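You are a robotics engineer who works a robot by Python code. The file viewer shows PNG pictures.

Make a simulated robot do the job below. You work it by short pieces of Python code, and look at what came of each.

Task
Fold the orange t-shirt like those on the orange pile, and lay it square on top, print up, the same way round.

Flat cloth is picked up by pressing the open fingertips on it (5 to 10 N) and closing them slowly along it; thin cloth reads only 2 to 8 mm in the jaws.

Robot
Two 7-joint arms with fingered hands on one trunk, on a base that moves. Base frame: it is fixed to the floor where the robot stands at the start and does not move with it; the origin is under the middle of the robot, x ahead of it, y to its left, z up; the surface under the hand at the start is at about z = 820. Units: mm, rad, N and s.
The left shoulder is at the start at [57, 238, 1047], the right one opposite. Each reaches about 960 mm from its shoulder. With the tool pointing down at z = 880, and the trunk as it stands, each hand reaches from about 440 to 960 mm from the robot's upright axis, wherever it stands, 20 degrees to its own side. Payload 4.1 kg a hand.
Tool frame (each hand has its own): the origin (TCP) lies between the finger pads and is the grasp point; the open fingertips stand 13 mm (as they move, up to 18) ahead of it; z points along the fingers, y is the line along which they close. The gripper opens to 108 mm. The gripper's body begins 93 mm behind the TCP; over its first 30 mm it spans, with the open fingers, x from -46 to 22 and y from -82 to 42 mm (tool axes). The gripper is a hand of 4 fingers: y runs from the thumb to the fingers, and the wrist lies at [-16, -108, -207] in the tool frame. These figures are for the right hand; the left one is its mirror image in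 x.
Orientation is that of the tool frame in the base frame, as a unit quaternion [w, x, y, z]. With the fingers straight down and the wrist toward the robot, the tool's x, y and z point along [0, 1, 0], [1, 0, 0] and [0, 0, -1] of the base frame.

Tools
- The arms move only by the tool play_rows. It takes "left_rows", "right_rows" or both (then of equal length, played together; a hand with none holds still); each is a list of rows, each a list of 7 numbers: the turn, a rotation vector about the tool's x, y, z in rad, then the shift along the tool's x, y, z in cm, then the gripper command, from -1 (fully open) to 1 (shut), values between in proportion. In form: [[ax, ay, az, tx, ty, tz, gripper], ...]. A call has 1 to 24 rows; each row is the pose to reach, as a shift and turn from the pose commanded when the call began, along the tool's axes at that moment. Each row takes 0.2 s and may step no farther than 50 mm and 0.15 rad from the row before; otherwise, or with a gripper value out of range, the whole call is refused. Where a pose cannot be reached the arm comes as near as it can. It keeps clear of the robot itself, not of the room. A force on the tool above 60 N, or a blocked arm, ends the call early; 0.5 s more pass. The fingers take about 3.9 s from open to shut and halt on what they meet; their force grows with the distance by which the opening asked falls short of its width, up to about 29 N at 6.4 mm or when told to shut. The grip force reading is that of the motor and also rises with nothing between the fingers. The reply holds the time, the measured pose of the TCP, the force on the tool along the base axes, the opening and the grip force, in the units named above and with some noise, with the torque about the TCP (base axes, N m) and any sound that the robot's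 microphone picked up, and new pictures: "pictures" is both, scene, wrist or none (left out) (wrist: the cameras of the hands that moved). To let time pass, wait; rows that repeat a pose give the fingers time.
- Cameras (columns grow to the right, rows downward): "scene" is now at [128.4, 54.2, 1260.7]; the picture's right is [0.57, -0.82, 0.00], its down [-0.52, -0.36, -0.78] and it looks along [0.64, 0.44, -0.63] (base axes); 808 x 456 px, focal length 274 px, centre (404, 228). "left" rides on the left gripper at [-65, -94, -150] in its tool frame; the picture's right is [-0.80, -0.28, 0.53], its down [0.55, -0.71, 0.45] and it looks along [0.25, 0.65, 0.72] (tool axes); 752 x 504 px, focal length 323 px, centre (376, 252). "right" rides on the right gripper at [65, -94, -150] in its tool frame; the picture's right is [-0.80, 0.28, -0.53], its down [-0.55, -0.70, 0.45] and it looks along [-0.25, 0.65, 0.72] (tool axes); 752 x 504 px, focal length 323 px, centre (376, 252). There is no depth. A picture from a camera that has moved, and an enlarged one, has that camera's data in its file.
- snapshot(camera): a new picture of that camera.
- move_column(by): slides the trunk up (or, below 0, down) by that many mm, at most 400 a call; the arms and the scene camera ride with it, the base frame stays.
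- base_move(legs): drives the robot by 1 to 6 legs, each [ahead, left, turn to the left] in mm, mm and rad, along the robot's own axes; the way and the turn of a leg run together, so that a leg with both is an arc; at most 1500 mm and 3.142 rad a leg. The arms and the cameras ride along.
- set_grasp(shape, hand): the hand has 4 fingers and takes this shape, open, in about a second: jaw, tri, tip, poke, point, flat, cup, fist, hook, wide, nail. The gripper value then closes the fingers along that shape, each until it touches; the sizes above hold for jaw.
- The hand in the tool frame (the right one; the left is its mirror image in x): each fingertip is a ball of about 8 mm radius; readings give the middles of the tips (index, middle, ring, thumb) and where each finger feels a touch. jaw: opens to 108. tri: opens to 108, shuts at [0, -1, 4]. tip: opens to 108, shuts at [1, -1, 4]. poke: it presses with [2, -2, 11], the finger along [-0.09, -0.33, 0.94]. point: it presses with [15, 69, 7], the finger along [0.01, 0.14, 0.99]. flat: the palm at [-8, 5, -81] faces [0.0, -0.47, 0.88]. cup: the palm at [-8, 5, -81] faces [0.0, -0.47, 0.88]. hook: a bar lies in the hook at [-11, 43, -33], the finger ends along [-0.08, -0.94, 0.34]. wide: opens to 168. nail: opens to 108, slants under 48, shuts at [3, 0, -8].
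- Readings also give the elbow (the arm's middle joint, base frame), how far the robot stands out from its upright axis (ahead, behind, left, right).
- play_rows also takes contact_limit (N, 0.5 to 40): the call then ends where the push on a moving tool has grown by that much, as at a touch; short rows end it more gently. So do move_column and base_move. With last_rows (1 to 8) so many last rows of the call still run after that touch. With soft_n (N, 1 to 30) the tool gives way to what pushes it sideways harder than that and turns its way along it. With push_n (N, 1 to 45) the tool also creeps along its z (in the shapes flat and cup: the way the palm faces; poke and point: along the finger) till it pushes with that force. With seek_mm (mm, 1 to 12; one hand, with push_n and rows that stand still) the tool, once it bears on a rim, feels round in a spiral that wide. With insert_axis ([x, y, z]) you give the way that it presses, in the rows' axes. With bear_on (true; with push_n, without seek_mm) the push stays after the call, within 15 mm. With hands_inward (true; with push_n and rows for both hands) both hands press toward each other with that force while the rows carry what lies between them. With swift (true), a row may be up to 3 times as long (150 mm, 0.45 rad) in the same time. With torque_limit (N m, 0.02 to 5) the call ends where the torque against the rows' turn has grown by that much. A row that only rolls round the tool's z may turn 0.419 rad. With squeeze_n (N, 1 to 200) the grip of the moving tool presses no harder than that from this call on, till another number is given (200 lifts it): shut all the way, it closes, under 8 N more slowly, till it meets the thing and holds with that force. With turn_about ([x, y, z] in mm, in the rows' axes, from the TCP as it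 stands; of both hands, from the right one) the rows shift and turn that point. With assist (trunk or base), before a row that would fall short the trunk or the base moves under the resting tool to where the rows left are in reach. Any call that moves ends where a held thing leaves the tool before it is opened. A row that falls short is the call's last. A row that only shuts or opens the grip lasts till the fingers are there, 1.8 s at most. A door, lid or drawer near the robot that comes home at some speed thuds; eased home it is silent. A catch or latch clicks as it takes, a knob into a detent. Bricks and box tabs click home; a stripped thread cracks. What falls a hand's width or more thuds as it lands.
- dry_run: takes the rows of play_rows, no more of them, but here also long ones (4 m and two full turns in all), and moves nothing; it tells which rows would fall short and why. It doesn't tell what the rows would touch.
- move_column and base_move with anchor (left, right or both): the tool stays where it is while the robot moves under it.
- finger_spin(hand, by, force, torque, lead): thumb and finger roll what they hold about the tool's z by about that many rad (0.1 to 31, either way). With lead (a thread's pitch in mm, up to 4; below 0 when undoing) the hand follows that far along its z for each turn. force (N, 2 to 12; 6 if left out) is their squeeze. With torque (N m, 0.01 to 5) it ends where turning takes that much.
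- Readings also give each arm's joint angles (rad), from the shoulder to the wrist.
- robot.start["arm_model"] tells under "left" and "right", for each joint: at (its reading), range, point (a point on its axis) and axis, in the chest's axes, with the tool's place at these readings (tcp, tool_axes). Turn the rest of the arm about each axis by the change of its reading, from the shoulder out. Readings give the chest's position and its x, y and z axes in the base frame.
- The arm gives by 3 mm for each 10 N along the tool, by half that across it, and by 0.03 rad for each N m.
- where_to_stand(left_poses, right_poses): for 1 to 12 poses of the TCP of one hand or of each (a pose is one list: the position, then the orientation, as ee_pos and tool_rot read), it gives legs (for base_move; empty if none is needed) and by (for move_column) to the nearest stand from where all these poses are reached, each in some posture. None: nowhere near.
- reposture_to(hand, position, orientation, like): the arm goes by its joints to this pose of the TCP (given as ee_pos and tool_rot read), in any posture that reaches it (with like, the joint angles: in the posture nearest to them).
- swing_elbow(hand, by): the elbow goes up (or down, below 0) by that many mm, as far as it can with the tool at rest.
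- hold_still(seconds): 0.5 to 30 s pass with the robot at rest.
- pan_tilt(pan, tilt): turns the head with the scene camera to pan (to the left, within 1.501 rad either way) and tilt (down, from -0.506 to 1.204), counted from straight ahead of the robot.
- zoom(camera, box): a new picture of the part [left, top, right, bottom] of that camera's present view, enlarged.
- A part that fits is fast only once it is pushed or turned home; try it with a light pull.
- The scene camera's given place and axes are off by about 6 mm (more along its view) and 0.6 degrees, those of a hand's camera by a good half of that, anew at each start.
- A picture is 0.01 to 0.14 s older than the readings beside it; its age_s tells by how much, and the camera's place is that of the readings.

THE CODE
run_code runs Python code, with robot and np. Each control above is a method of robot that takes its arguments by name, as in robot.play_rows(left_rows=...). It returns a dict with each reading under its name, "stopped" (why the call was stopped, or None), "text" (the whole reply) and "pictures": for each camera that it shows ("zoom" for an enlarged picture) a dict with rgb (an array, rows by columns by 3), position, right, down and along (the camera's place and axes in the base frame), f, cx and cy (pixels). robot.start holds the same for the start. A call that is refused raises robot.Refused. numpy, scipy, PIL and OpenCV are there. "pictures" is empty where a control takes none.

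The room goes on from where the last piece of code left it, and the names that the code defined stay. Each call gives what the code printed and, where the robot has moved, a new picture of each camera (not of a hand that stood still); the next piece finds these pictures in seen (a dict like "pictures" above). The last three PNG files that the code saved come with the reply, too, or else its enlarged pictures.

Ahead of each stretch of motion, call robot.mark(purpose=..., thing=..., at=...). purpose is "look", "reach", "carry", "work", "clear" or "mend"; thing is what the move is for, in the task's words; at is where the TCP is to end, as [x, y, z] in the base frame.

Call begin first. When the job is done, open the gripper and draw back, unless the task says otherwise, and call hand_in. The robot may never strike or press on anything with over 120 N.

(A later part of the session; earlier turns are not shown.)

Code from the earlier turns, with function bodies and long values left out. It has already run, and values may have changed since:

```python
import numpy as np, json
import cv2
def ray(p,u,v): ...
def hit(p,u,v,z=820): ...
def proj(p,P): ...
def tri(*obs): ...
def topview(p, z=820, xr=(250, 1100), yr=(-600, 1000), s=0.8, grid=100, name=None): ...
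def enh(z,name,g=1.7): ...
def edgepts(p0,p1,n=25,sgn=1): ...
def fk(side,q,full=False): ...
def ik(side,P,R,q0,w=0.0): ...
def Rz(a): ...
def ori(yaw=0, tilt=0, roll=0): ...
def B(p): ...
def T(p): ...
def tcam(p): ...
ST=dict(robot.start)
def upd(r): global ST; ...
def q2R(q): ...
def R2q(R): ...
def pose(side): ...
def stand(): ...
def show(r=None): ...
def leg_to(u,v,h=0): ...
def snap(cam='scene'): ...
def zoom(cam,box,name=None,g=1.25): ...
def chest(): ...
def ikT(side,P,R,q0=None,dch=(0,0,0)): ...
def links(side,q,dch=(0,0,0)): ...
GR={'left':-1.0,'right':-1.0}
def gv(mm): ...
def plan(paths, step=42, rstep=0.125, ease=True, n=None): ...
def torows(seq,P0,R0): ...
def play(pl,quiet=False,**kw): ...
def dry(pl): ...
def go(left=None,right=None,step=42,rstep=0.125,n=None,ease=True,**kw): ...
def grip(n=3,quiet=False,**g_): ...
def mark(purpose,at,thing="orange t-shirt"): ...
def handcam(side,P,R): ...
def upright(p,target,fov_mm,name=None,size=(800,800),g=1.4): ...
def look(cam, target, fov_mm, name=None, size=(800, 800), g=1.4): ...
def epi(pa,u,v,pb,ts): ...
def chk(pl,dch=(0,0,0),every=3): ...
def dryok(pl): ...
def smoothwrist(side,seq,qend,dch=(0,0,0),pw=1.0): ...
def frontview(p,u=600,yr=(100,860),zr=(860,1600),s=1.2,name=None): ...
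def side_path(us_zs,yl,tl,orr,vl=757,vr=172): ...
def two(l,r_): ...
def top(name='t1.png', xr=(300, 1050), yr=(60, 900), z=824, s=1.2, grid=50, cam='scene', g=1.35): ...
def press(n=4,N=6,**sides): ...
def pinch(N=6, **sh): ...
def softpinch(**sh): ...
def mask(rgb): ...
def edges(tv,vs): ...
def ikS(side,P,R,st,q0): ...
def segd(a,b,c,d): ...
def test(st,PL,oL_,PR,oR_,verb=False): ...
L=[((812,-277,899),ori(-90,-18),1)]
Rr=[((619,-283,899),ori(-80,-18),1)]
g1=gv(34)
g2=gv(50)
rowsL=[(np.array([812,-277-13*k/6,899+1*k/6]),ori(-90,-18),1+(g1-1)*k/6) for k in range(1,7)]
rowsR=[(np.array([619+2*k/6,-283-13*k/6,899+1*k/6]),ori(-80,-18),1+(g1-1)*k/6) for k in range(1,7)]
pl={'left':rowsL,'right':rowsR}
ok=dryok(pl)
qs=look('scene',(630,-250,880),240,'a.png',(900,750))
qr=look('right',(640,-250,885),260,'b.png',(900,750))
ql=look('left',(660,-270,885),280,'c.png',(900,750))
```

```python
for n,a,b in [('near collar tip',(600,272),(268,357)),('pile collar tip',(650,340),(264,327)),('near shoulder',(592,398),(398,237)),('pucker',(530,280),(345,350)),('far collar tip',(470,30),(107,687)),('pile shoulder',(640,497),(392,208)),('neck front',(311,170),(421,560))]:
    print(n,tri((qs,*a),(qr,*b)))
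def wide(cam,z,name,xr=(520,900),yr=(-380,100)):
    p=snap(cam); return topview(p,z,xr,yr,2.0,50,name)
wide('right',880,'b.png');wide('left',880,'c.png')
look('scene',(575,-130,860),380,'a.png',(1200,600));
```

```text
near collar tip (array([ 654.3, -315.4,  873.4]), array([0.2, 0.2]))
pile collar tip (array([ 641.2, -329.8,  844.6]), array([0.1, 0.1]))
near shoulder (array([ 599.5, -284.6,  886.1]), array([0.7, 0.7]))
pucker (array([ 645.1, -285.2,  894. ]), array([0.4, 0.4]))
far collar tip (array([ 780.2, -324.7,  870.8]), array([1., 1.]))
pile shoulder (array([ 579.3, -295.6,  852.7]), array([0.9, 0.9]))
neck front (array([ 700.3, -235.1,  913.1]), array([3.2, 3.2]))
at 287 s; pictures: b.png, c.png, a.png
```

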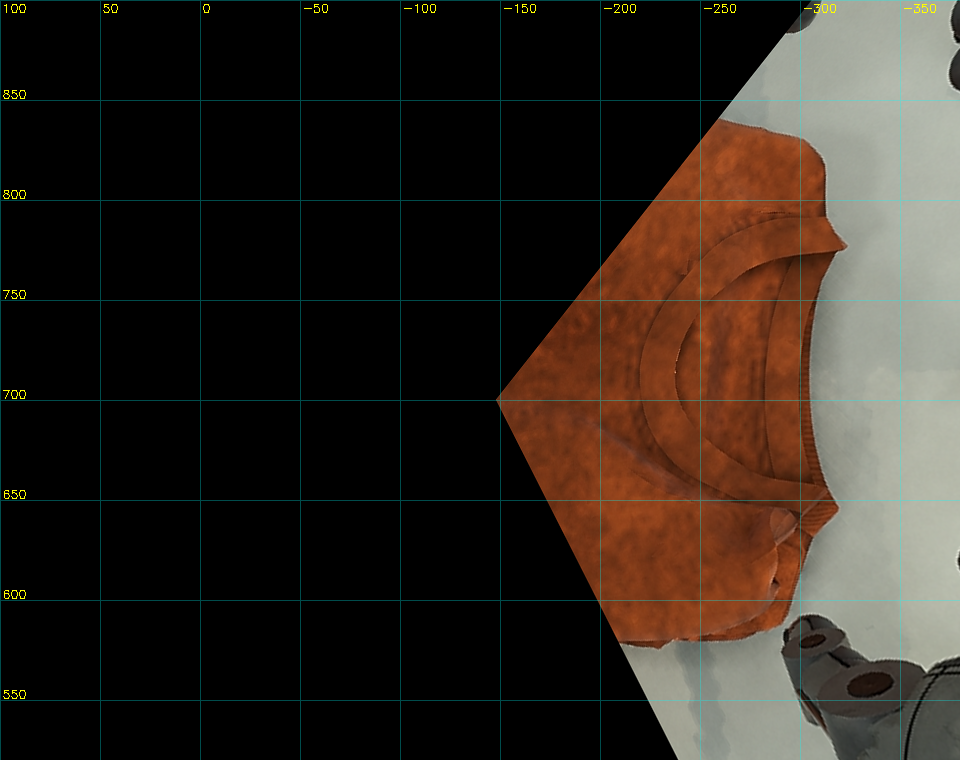

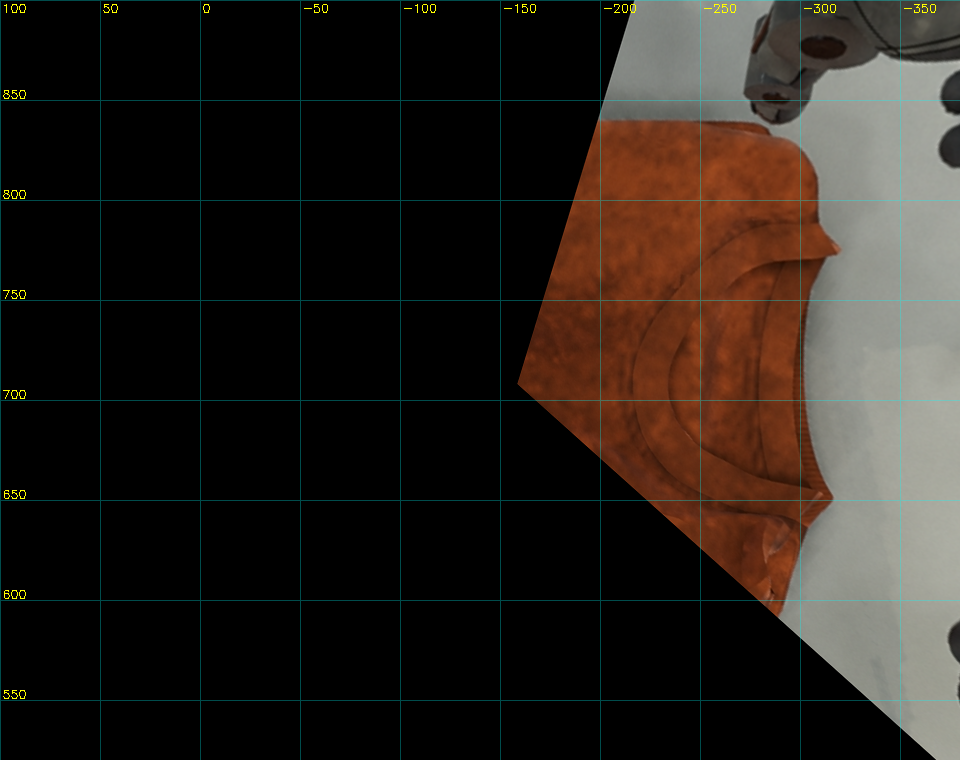

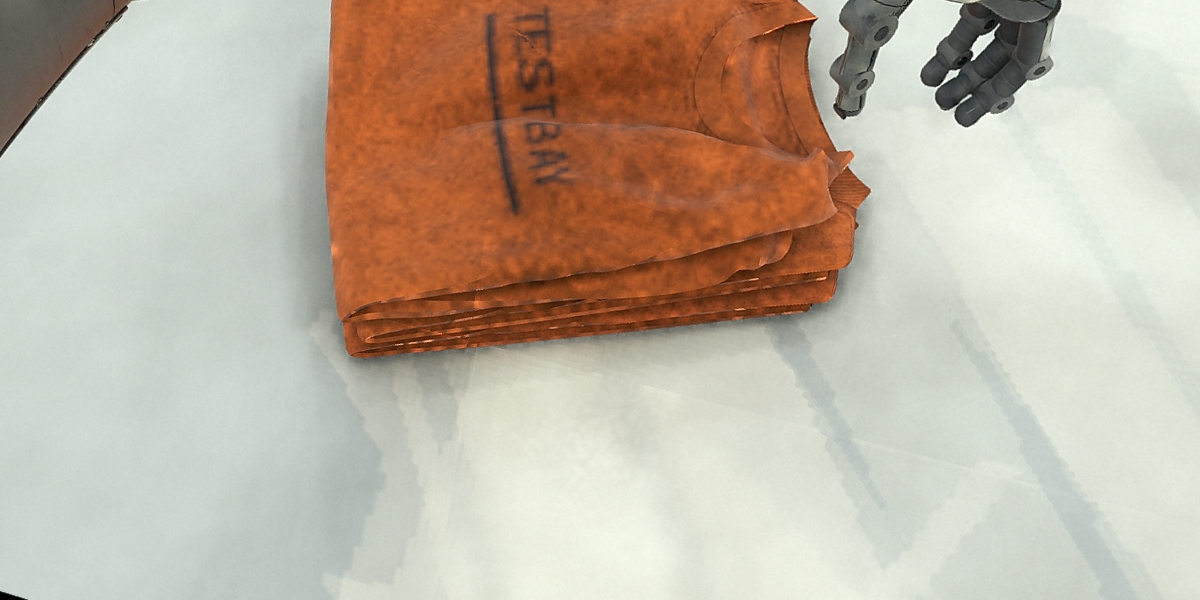

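```python
from scipy.ndimage import gaussian_filter as gf, uniform_filter as uf
def sweep(A,Bc,xr=(560,870),yr=(-340,50),zs=np.arange(845,925,1.5),s=1.0,win=9):
    H=int((xr[1]-xr[0])*s);W=int((yr[1]-yr[0])*s)
    X=xr[1]-np.arange(H)[:,None]/s+np.zeros((1,W));Y=yr[1]-np.arange(W)[None,:]/s+np.zeros((H,1))
    out=[]
    for z in zs:
        P=np.stack([X,Y,np.full_like(X,z)],-1);ims=[];ok=np.ones((H,W),bool)
        for c in (A,Bc):
            uv=proj(c,P).astype(np.float32);h,w=c['rgb'].shape[:2]
            ok&=(uv[...,0]>1)&(uv[...,0]<w-2)&(uv[...,1]>1)&(uv[...,1]<h-2)
            g=cv2.remap(gf(c['rgb'][...,0].astype(np.float32),0.7),uv[...,0],uv[...,1],cv2.INTER_LINEAR)
            g=np.log(g+10);g=gf(g,1.3)-gf(g,5);ims.append(g)
        a,b=ims
        n=gf(a*b,win)/np.sqrt(gf(a*a,win)*gf(b*b,win)+1e-12);n[~ok]=-1;out.append(n)
    out=np.array(out);return zs[out.argmax(0)],out.max(0),X,Y
qs=look('scene',(710,-150,880),470,None,(1200,900))
pr=snap('right');pL=snap('left')
Z,C,X,Y=sweep(qs,pr)
Z2,C2,_,_=sweep(pL,pr)
np.set_printoptions(linewidth=200)
for Z_,C_ in((Z,C),(Z2,C2)):
    print('     ',' '.join('%4d'%Y[0,j] for j in range(200,390,12)))
    for i in range(20,300,15): print(int(X[i,0]),' ',' '.join('%4d'%Z_[i,j] if C_[i,j]>0.45 else '   .' for j in range(200,390,12)))
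```

```text
-150 -162 -174 -186 -198 -210 -222 -234 -246 -258 -270 -282 -294 -306 -318 -330
850      .    .    .    .    .    .    .    .    .    .    .    .    .    .    .    .
835      .    .    .    .    .    .    .    .    .    .    .    .    .  881  881  879
820      .    .    .    .    .    .    .    .    .    .    .    .  882  881  881  879
805      .    .    .    .    .    .    .    .    .    .    .    .  879  879  878  876
790      .    .    .    .    .    .    .  905    .    .    .    .  875  875  875  873
775      .    .    .    .    .    .  911    .    .    .  873  872  873  875  875  873
760      .    .    .    .    .    .    .  887  885  879  875  872  873  875  875  873
745      .    .    .    .    .    .  881  884  882  879  864  861  861  845  845    .
730      .    .    .    .    .  878  879  879  879  878  866  863  861  852  845    .
715      .    .    .    .  873  875  876  879  878  873  866  863  863  860    .    .
700      .    .    .    .    .  873  875  879  878  876  864  863  863    .    .    .
685      .    .    .    .    .    .    .  882    .    .    .  864  863    .    .    .
670      .    .    .    .    .  885  885  885    .    .    .  866    .    .    .    .
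655      .    .    .    .    .    .  887    .    .    .    .    .    .    .    .  845
640      .    .    .    .    .    .  894  896    .    .  906    .  887  887    .  845
625      .    .    .    .    .    .    .    .    .    .  911    .    .    .  848  846
610      .    .    .    .    .    .    .    .    .    .    .    .    .  849  848  848
595      .    .    .    .    .    .    .    .  894  893    .    .    .    .    .    .
580      .    .    .    .    .    .    .    .    .    .    .    .    .    .    .    .
      -150 -162 -174 -186 -198 -210 -222 -234 -246 -258 -270 -282 -294 -306 -318 -330
850      .    .    .    .    .    .    .    .    .    .    .    .    .    .    .    .
835      .    .    .    .    .    .    .    .    .    .    .    .    .    .    .    .
820      .    .    .    .    .    .    .    .    .    .    .    .    .    .    .    .
805      .    .    .    .    .    .    .    .    .    .    .    .    .  917  917  924
790      .    .    .    .    .    .    .    .    .    .  885  887  885    .    .  924
775      .    .    .    .    .    .    .    .    .  887  882  884  887  887  884    .
760      .    .    .    .    .    .    .    .    .  884  882  884  885  887  885  881
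745      .    .    .    .    .    .    .  873    .    .    .    .    .  845  845  885
730      .    .    .    .    .    .    .  858    .    .    .    .    .    .    .  845
715      .    .    .    .    .    .    .    .    .    .    .    .    .    .    .  867
700      .    .    .    .    .    .    .    .    .    .    .  924  924  924  903  875
685      .    .    .    .    .    .    .    .    .    .  894  891  897  899  893  879
670      .    .    .    .    .    .    .    .    .  897  890  887  887  888  887  882
655      .    .    .    .    .    .    .    .    .    .  896  891  888  887  884  881
640      .    .    .    .    .    .    .    .    .    .    .  896  897    .  881  875
625      .    .    .    .    .    .    .    .    .    .    .    .    .    .  924  914
610      .    .    .    .    .    .    .    .    .    .    .    .    .    .  924    .
595      .    .    .    .    .    .    .    .    .    .    .    .    .    .  924    .
580      .    .    .    .    .    .    .    .    .    .    .    .    .    .    .    .
at 287 s; pictures: 747_zoom.png, 748_zoom.png, 749_zoom.png
```

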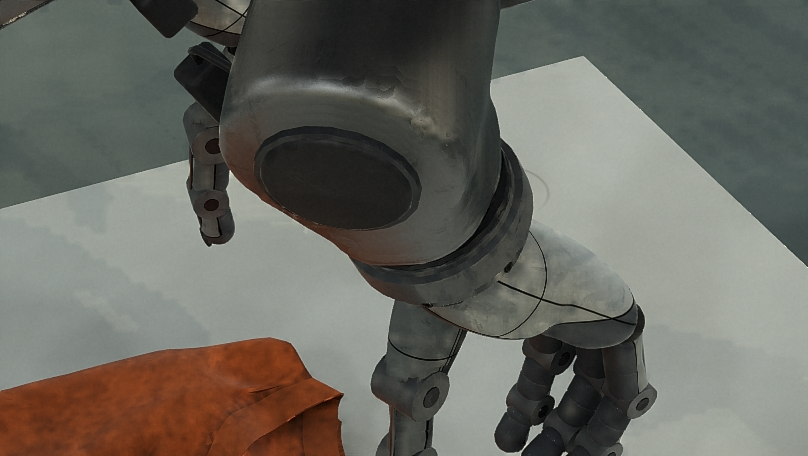

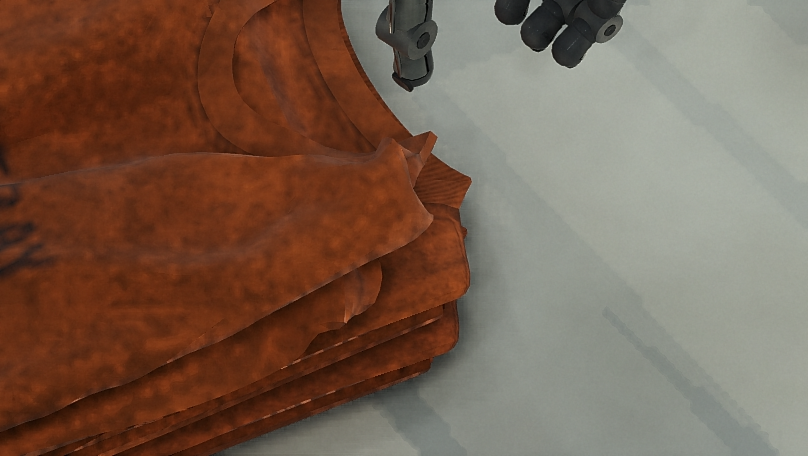

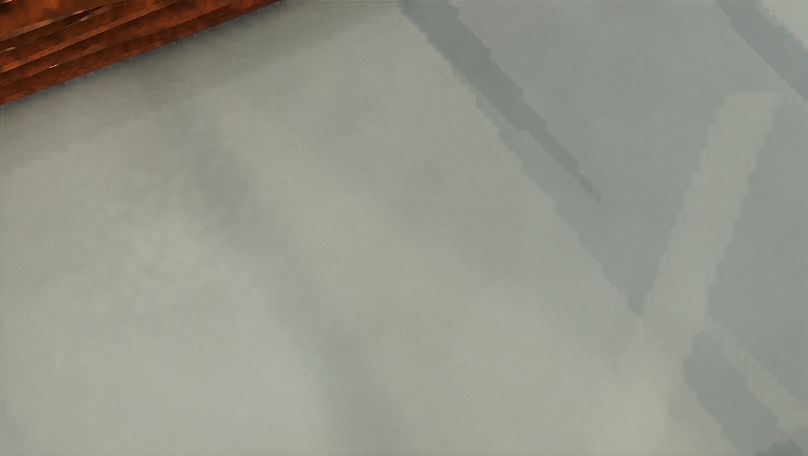

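```python
q1=look('scene',(630,-285,885),110,'a.png',(900,750),g=1.6)
q2=look('right',(630,-285,885),120,'b.png',(900,750),g=1.7)
q3=look('left',(635,-290,885),120,'c.png',(900,750),g=1.8)
```

```text
at 287 s; pictures: a.png, b.png, c.png
```

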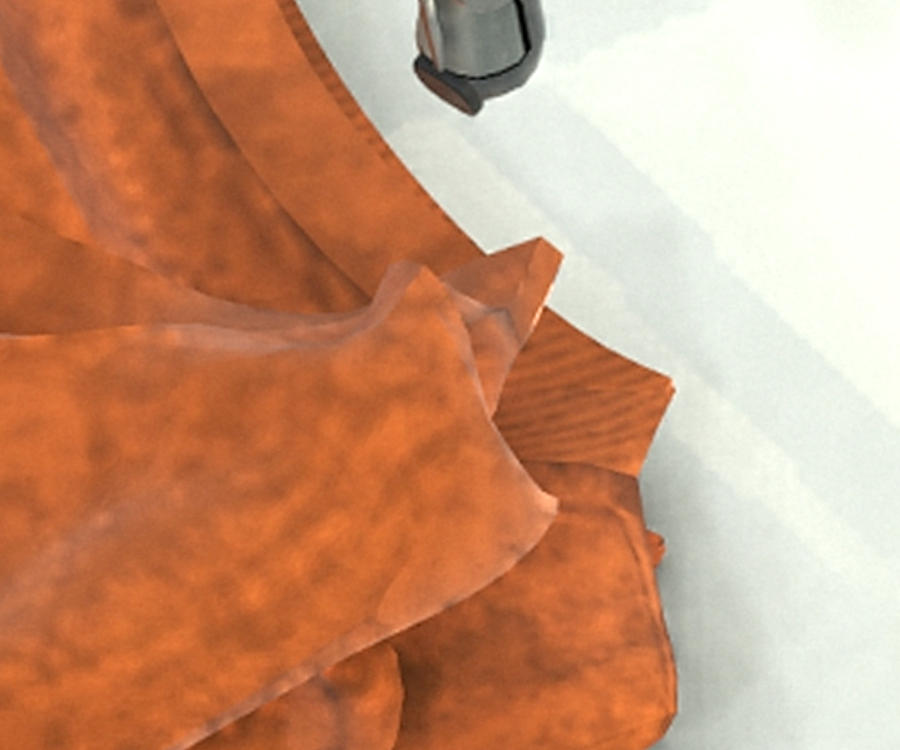

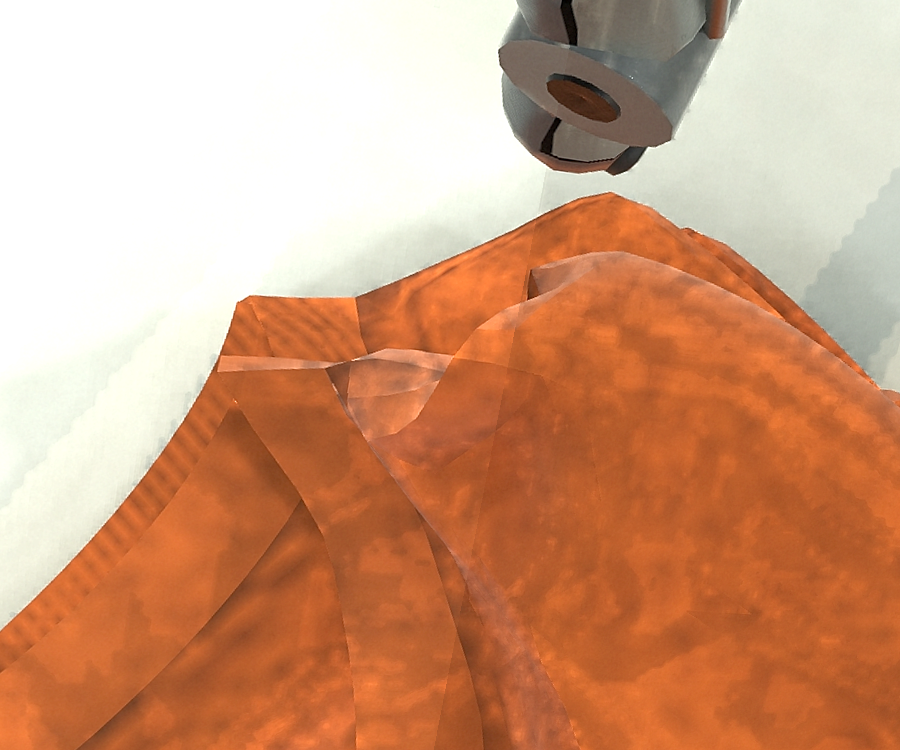

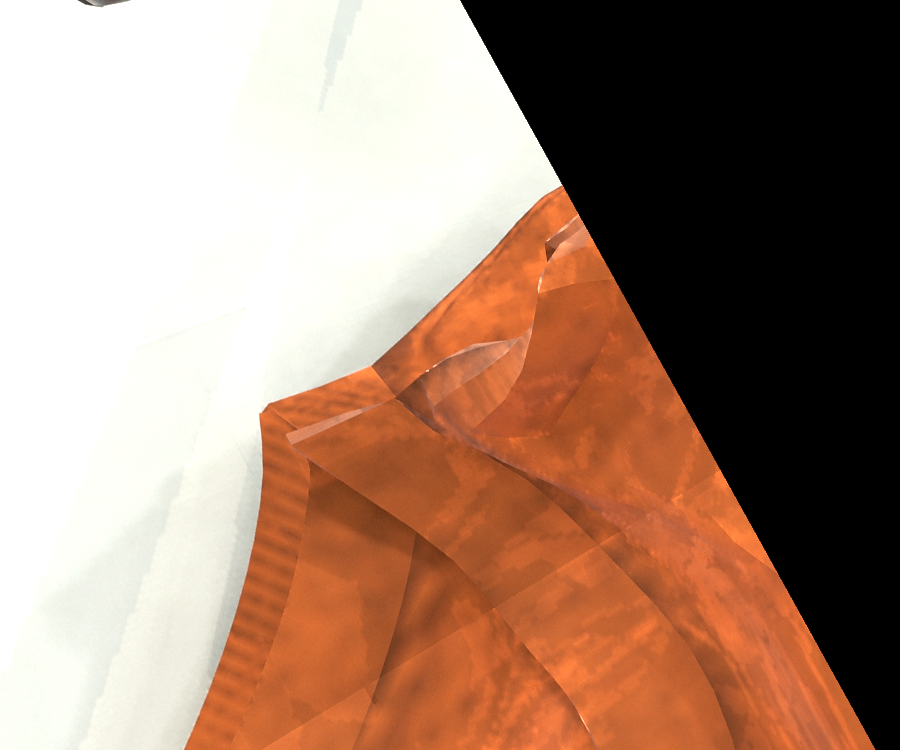

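```python
th=np.array(ST['right_fingertips']);print(th)
R0=ori(-80,0);C0=np.array([616,-268,0.])
P0=C0-R0@th[3];P0[2]=896;print(P0,[(P0+R0@t).round() for t in th])
pl=plan({'right':[(P0+[0,0,30],R0,None),(P0,R0,None)]},step=25);print(dryok(pl))
```

```text
[[  8.6  31.2   5.1]
 [ -8.9  32.2   3.9]
 [-28.4  33.1   0. ]
 [ -2.6 -32.2   3.1]]
[ 624.15197148 -299.25932439  896.        ] [array([ 638., -328.,  891.]), array([ 621., -333.,  892.]), array([ 602., -337.,  896.]), array([ 616., -268.,  893.])]
('OK', 5)
at 287 s; pictures: scene
```

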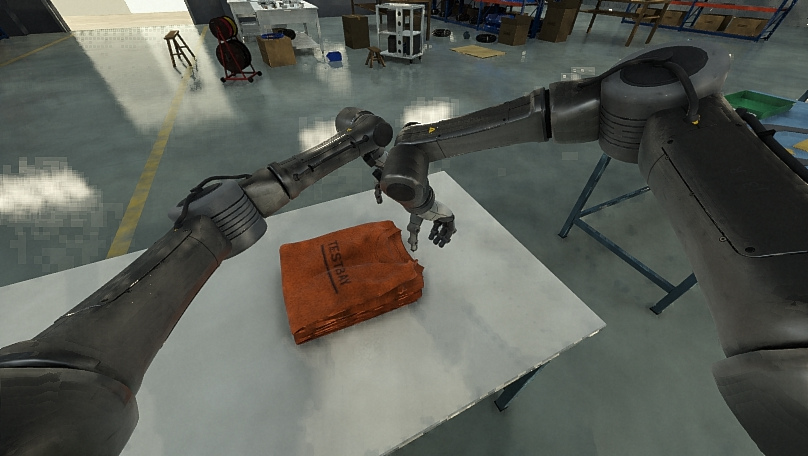

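```python
R0=ori(-80,2);P0=C0-R0@th[3];P0[2]=894
mark('reach',(P0[0],P0[1],878))
r=go(right=[(P0+[0,0,30],R0,None),(P0,R0,None)],step=25,quiet=True)
r=play({'right':[(P0+[0,0,-4*k],R0,GR['right']) for k in range(1,6)]},contact_limit=5)
print(r['stopped'],[l for l in r['text'].split('\n') if 'touch' in l])
q1=look('scene',(630,-270,885),240,'a.png',(900,750),g=1.5)
```

```text
STOPPED stopped in row 5 (right hand): the force on the tool changed by as much as was asked; the commanded pose now lies on the row's line, as far along as the tool got
t 290.2 stand [ 96.9 -12.4 -25.1] chest z 1243.2
left [ 812. -306.  972.] z [ 0.    0.17 -0.99] y [-0.   -0.99 -0.17] F [-0.8  0.6  0.2] open 49.5 gf 0.0 elb [ 635.   54. 1171.] q [ 1.26  0.43 -0.92  1.12  1.35 -1.26 -0.32]
right [ 623. -300.  880.] z [ 0.01 -0.03 -1.  ] y [ 0.17 -0.98  0.03] F [0.7 1.5 3.2] open 49.5 gf 0.1 elb [ 434. -409. 1286.] q [ 1.66  0.36 -1.87  1.44 -1.87  1.49 -0.69]
stopped in row 5 (right hand): the force on the tool changed by as much as was asked; the commanded pose now lies on the row's line, as far along as the tool got []
at 290 s; pictures: scene, right, a.png
```

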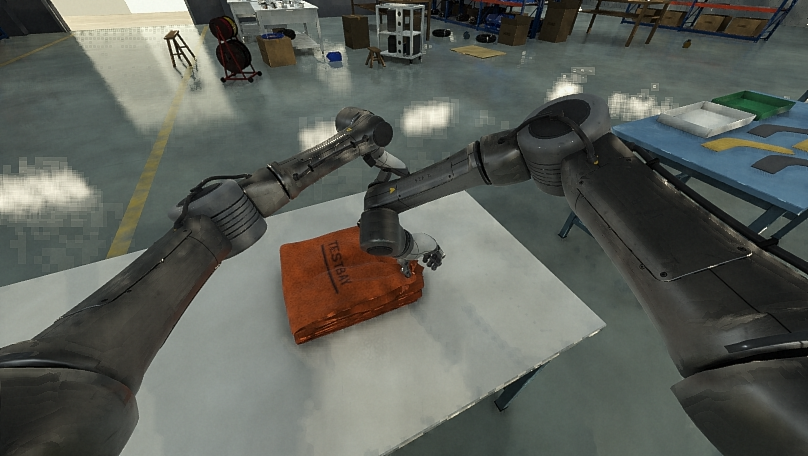

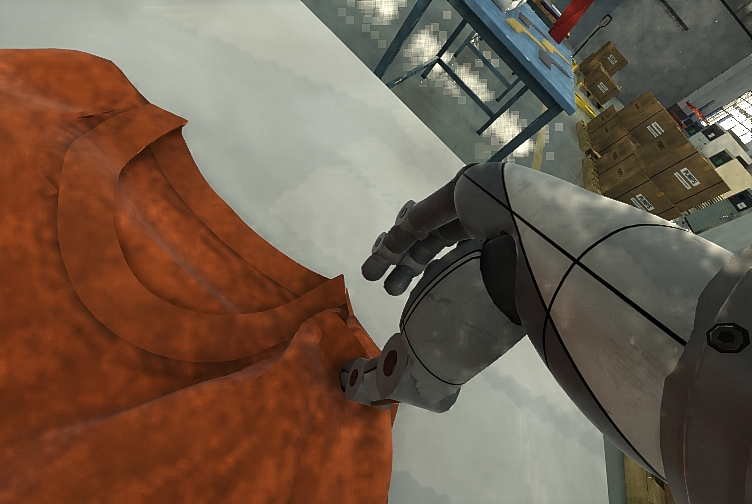

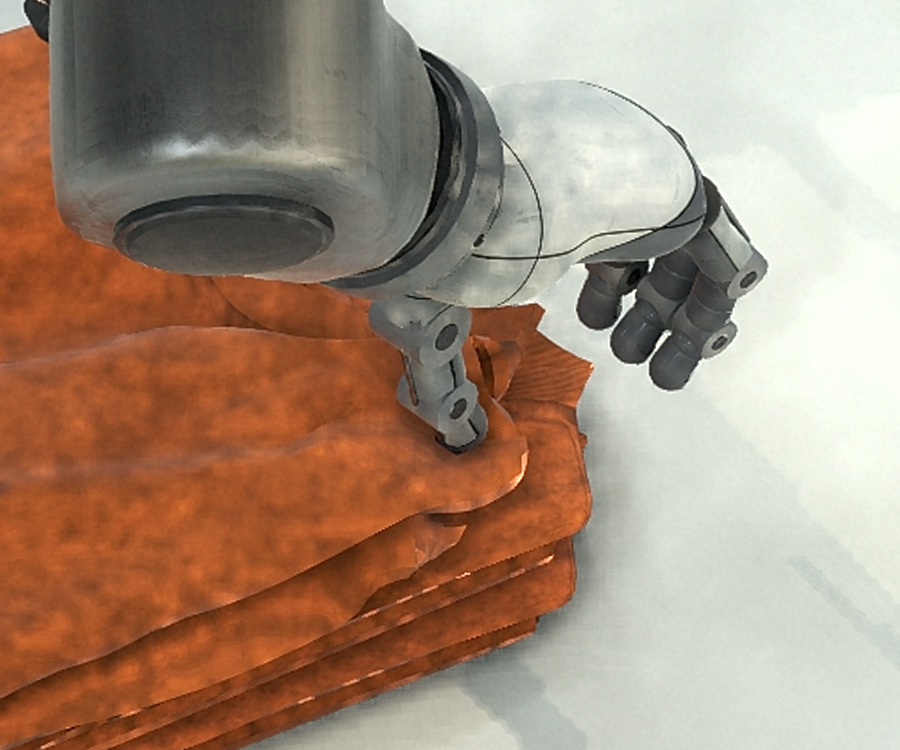

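```python
P1,R1=pose('right')
mark('work',P1+[-16,-9,0])
r=play({'right':[(P1+np.array([-16,-9,0])*k/5,R1,GR['right']) for k in range(1,6)]})
q1=look('scene',(630,-230,885),300,'a.png',(900,750),g=1.5)
```

```text
t 291.6 stand [ 96.9 -12.4 -25.1] chest z 1243.2
left [ 813. -306.  972.] z [ 0.    0.17 -0.99] y [-0.   -0.99 -0.17] F [-0.8  0.6 -0.2] open 49.5 gf 0.1 elb [ 635.   54. 1171.] q [ 1.26  0.43 -0.92  1.12  1.35 -1.26 -0.32]
right [ 608. -308.  879.] z [ 0.01 -0.03 -1.  ] y [ 0.17 -0.98  0.03] F [ 1.5  1.9 -0.1] open 49.5 gf 0.1 elb [ 429. -419. 1290.] q [ 1.66  0.39 -1.88  1.5  -1.88  1.49 -0.65]
at 292 s; pictures: scene, right, a.png
```

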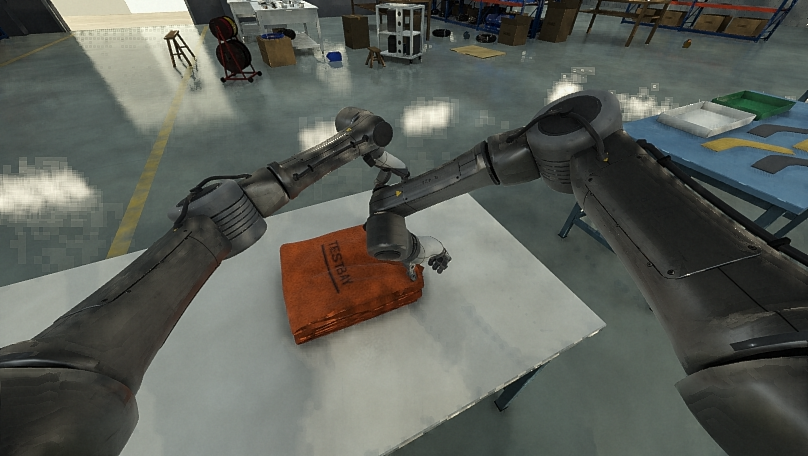

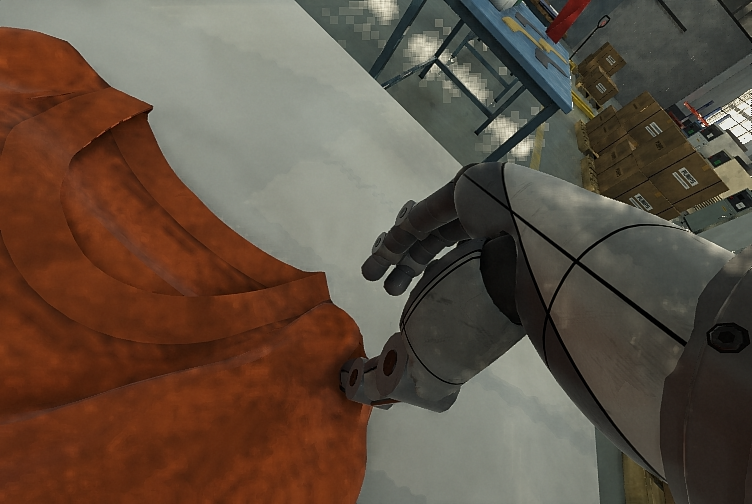

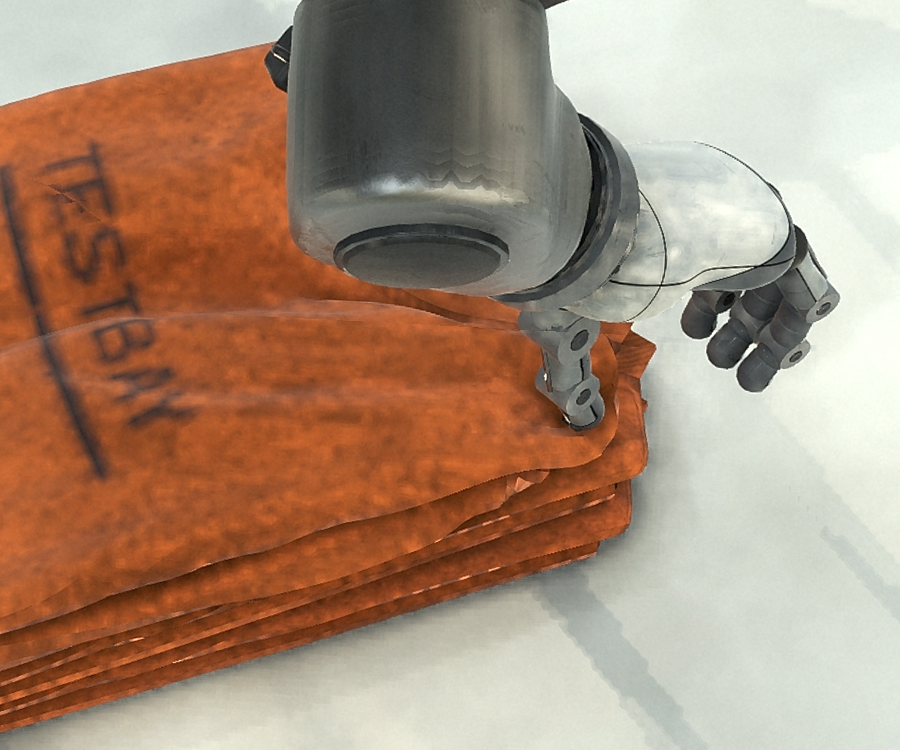

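```python
P1,R1=pose('right');PL_,RL_=pose('left')
Lw=[(PL_+[-3,8,30],RL_,None),((780,-200,1060),ori(-80,-5),-0.6),((680,70,1090),ori(-60,0),-1)]
Rw=[(P1+[0,0,45],R1,None),((580,-330,1000),ori(-68,0),-0.6),((500,-390,1060),ori(-45,0),-1)]
pl=plan({'left':Lw,'right':Rw},step=38);ok=dryok(pl);print(ok)
if ok[0]=='OK':
    mark('clear',(500,-390,1060))
    r=play(pl)
tv=top('t1.png',(500,950),(-400,150),z=878,s=1.8)
look('scene',(713,-140,870),520,'a.png',(1000,750));
```

```text
('OK', 14)
t 295.0 stand [ 96.9 -12.4 -25.1] chest z 1243.2
left [ 679.   70. 1090.] z [ 0. -0. -1.] y [ 0.5  -0.87  0.01] F [-0.  -1.7  0.4] open 105.7 gf 0.2 elb [ 489.  484. 1267.] q [ 0.38  1.6  -0.26  2.44  1.42 -1.    0.44]
right [ 501. -389. 1060.] z [-0. -0. -1.] y [ 0.7  -0.71  0.  ] F [ 0.8  1.1 -0.3] open 103.4 gf 0.0 elb [ 252. -557. 1441.] q [ 1.95  1.05 -1.84  2.17 -1.95  1.29 -1.19]
at 295 s; pictures: scene, right, left, t1.png, a.png
```

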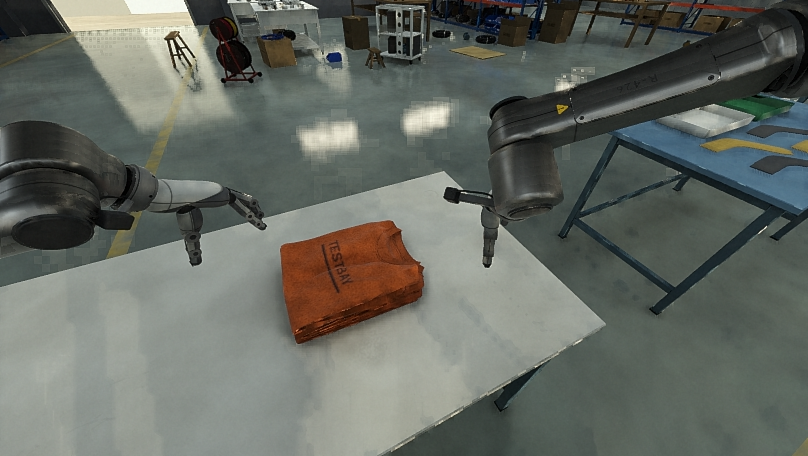

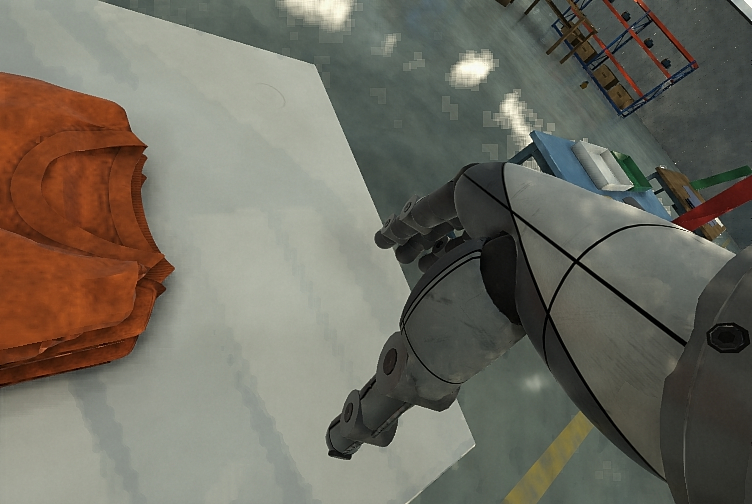

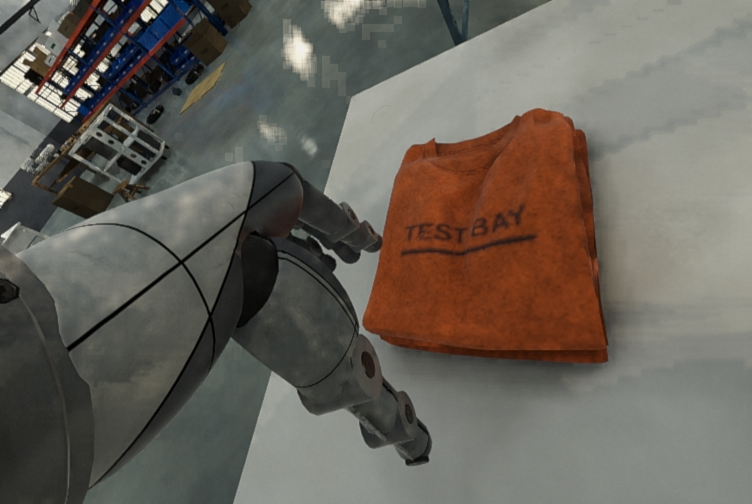

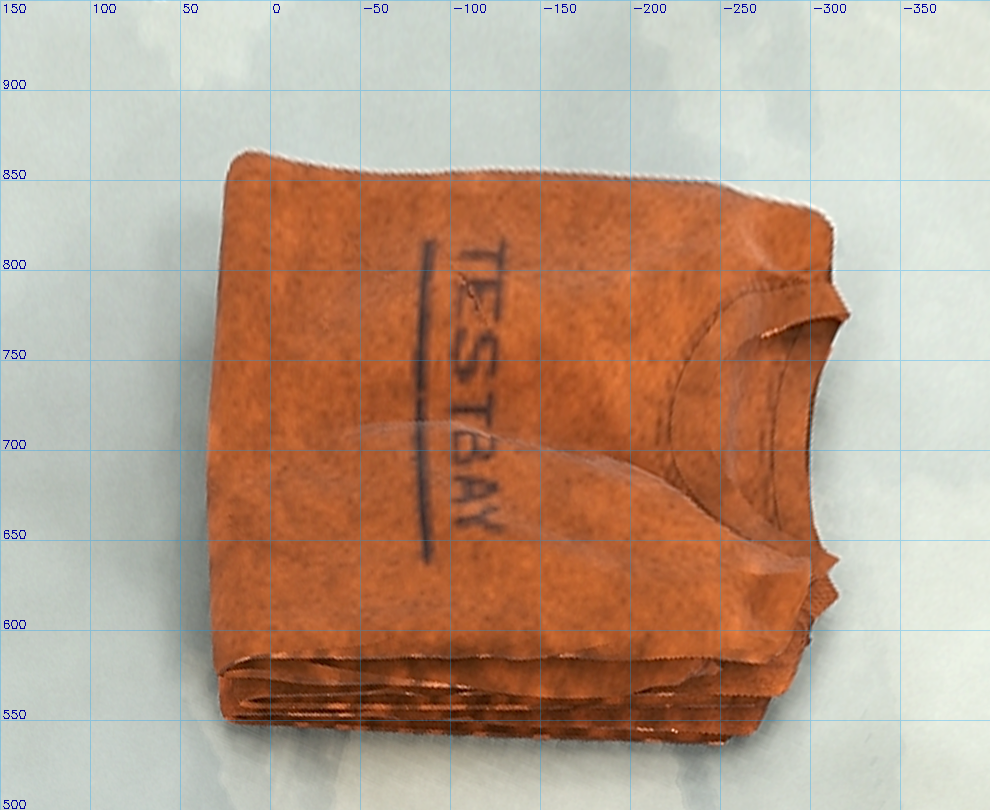

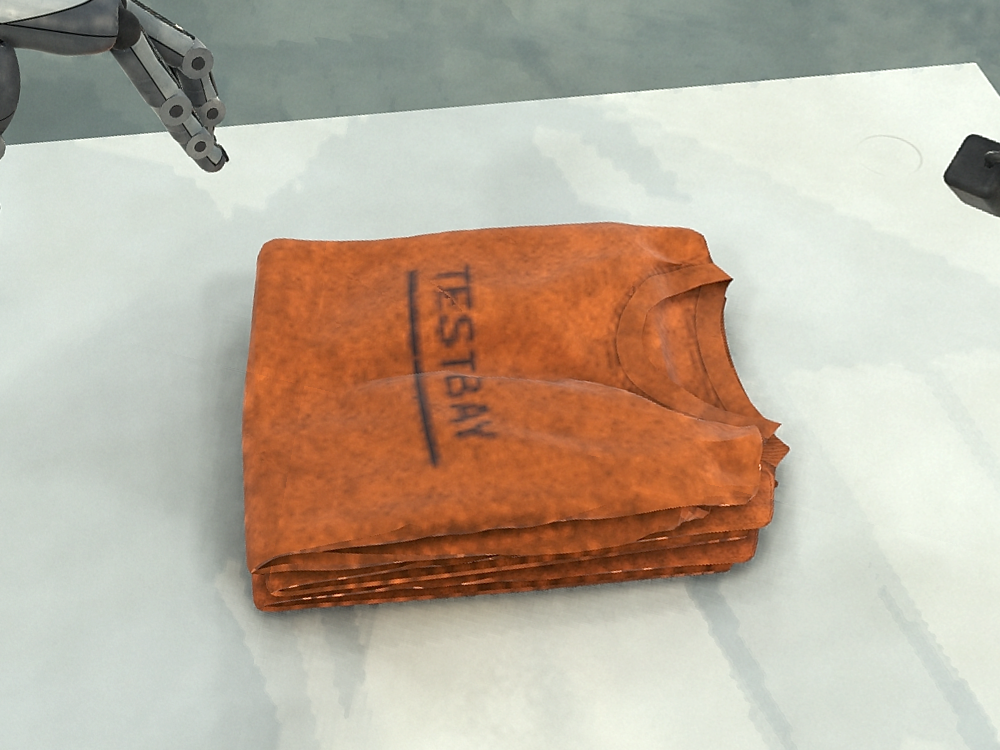

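```python
qs=look('scene',(710,-150,880),470,None,(1200,900))
ql=look('left',(710,-130,875),460,'b.png',(900,900),g=1.6)
qr=look('right',(690,-270,870),380,'c.png',(900,750),g=1.6)
Z,C,X,Y=sweep(qs,ql,zs=np.arange(850,925,1.5),win=11)
print('     ',' '.join('%4d'%Y[0,j] for j in range(20,380,20)))
for i in range(20,300,18): print(int(X[i,0]),' ',' '.join('%4d'%Z[i,j] if C[i,j]>0.4 else '   .' for j in range(20,380,20)))
topview(ql,882,(520,900),(-380,100),2.0,50,'t1.png');
```

```text
30   10  -10  -30  -50  -70  -90 -110 -130 -150 -170 -190 -210 -230 -250 -270 -290 -310
850      .    .    .    .    .    .    .    .    .    .    .    .    .    .    .    .    .    .
832      .    .  862    .  905    .    .    .    .    .  911  910  908    .    .    .    .    .
814    850    .    .  911    .    .    .    .    .  911  913  911  911  923  923    .    .    .
796    850    .    .    .    .  890  890    .    .    .    .    .    .  923    .    .    .    .
778      .    .    .    .    .  892  892    .    .    .    .    .    .    .    .  880  880    .
760      .    .    .    .    .  892  892    .    .    .    .    .    .  889    .  880  880    .
742      .    .    .    .    .  889  890    .    .    .    .    .    .  886    .  857  880    .
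724    868    .    .    .    .  877    .    .    .    .    .    .    .    .    .    .    .    .
706    866    .    .    .    .  877  877    .    .    .    .    .    .    .    .    .    .  851
688    865    .    .    .    .  881  881    .    .    .    .    .    .    .  905    .    .  851
670    863    .    .    .    .  886  884    .    .    .    .    .    .    .    .    .    .    .
652    865    .    .    .    .  886  886  884    .    .    .    .    .    .    .    .    .    .
634    865    .    .    .    .  886  886    .    .    .    .    .    .    .    .    .    .    .
616    866    .    .    .    .    .    .    .    .    .    .    .    .    .    .    .    .    .
598      .    .  898  898    .    .    .    .    .    .    .    .    .    .    .    .    .    .
580      .  898  898  898  893    .  892  857  892  892  892  892  893    .    .    .    .    .
at 295 s; pictures: b.png, c.png, t1.png
```

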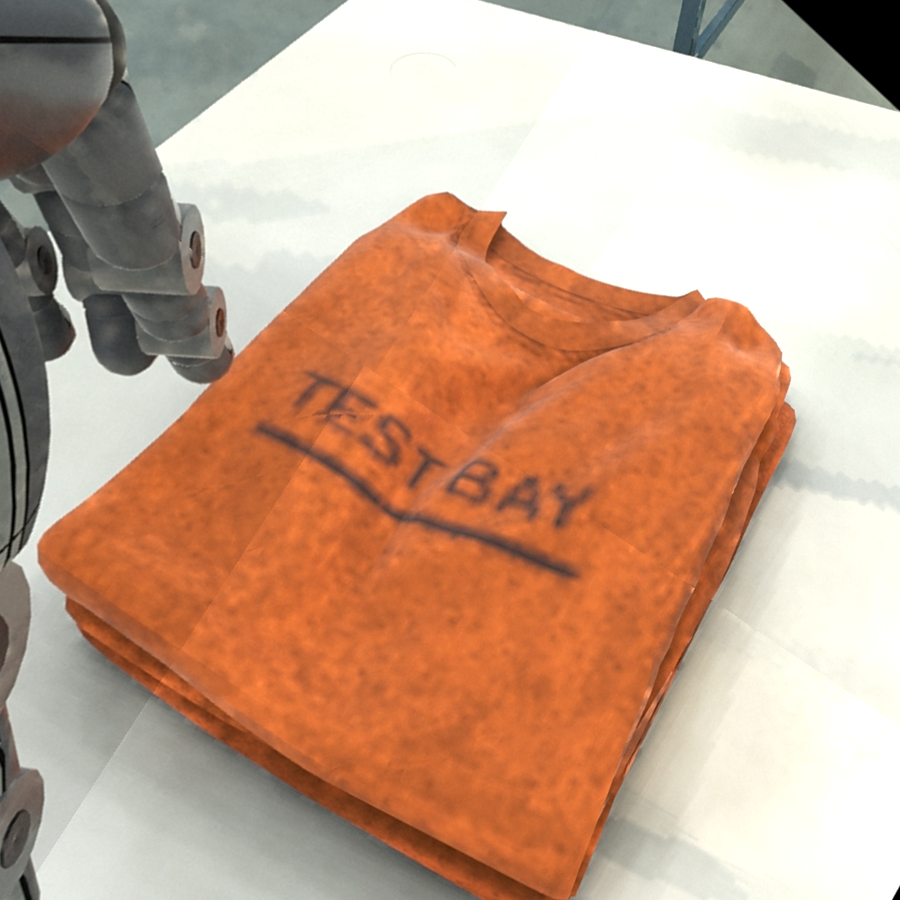

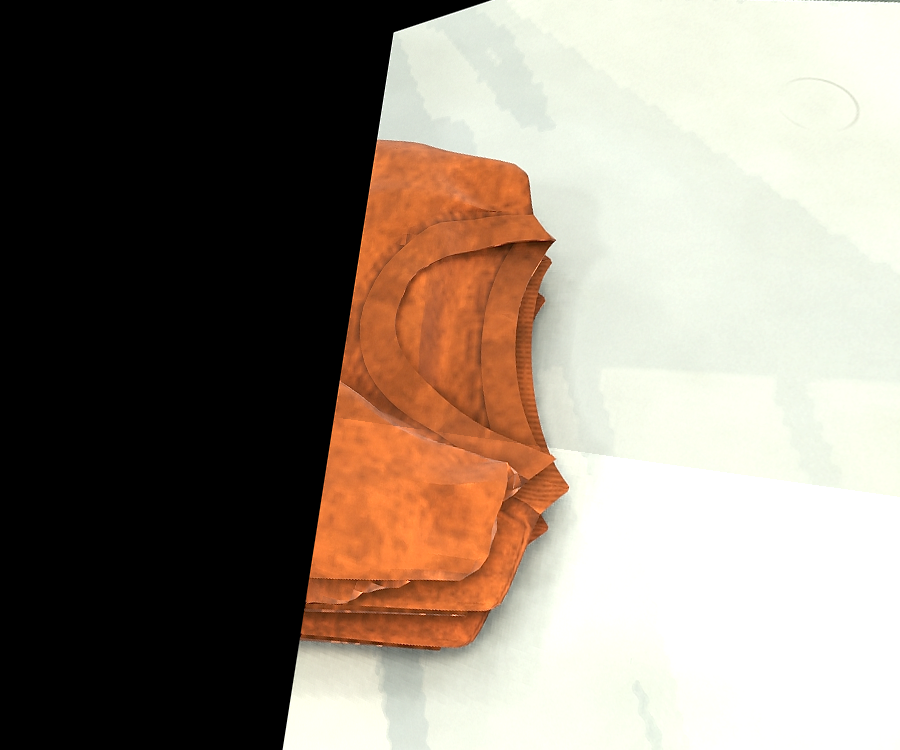

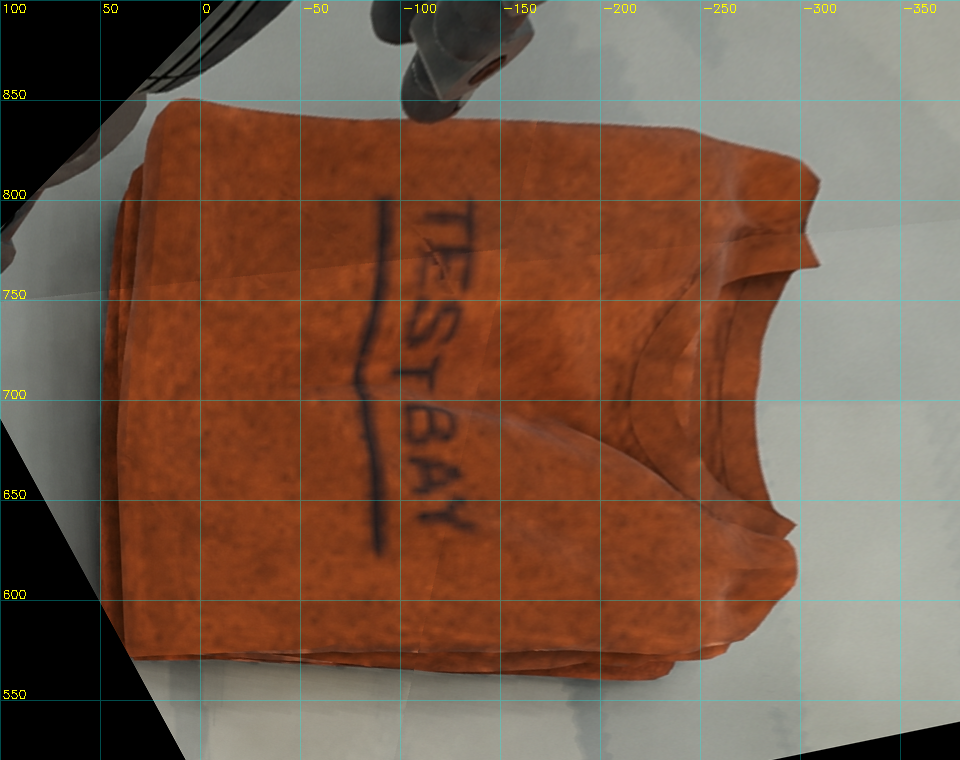

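Request:
hand_in()

```text
Handed in.
```

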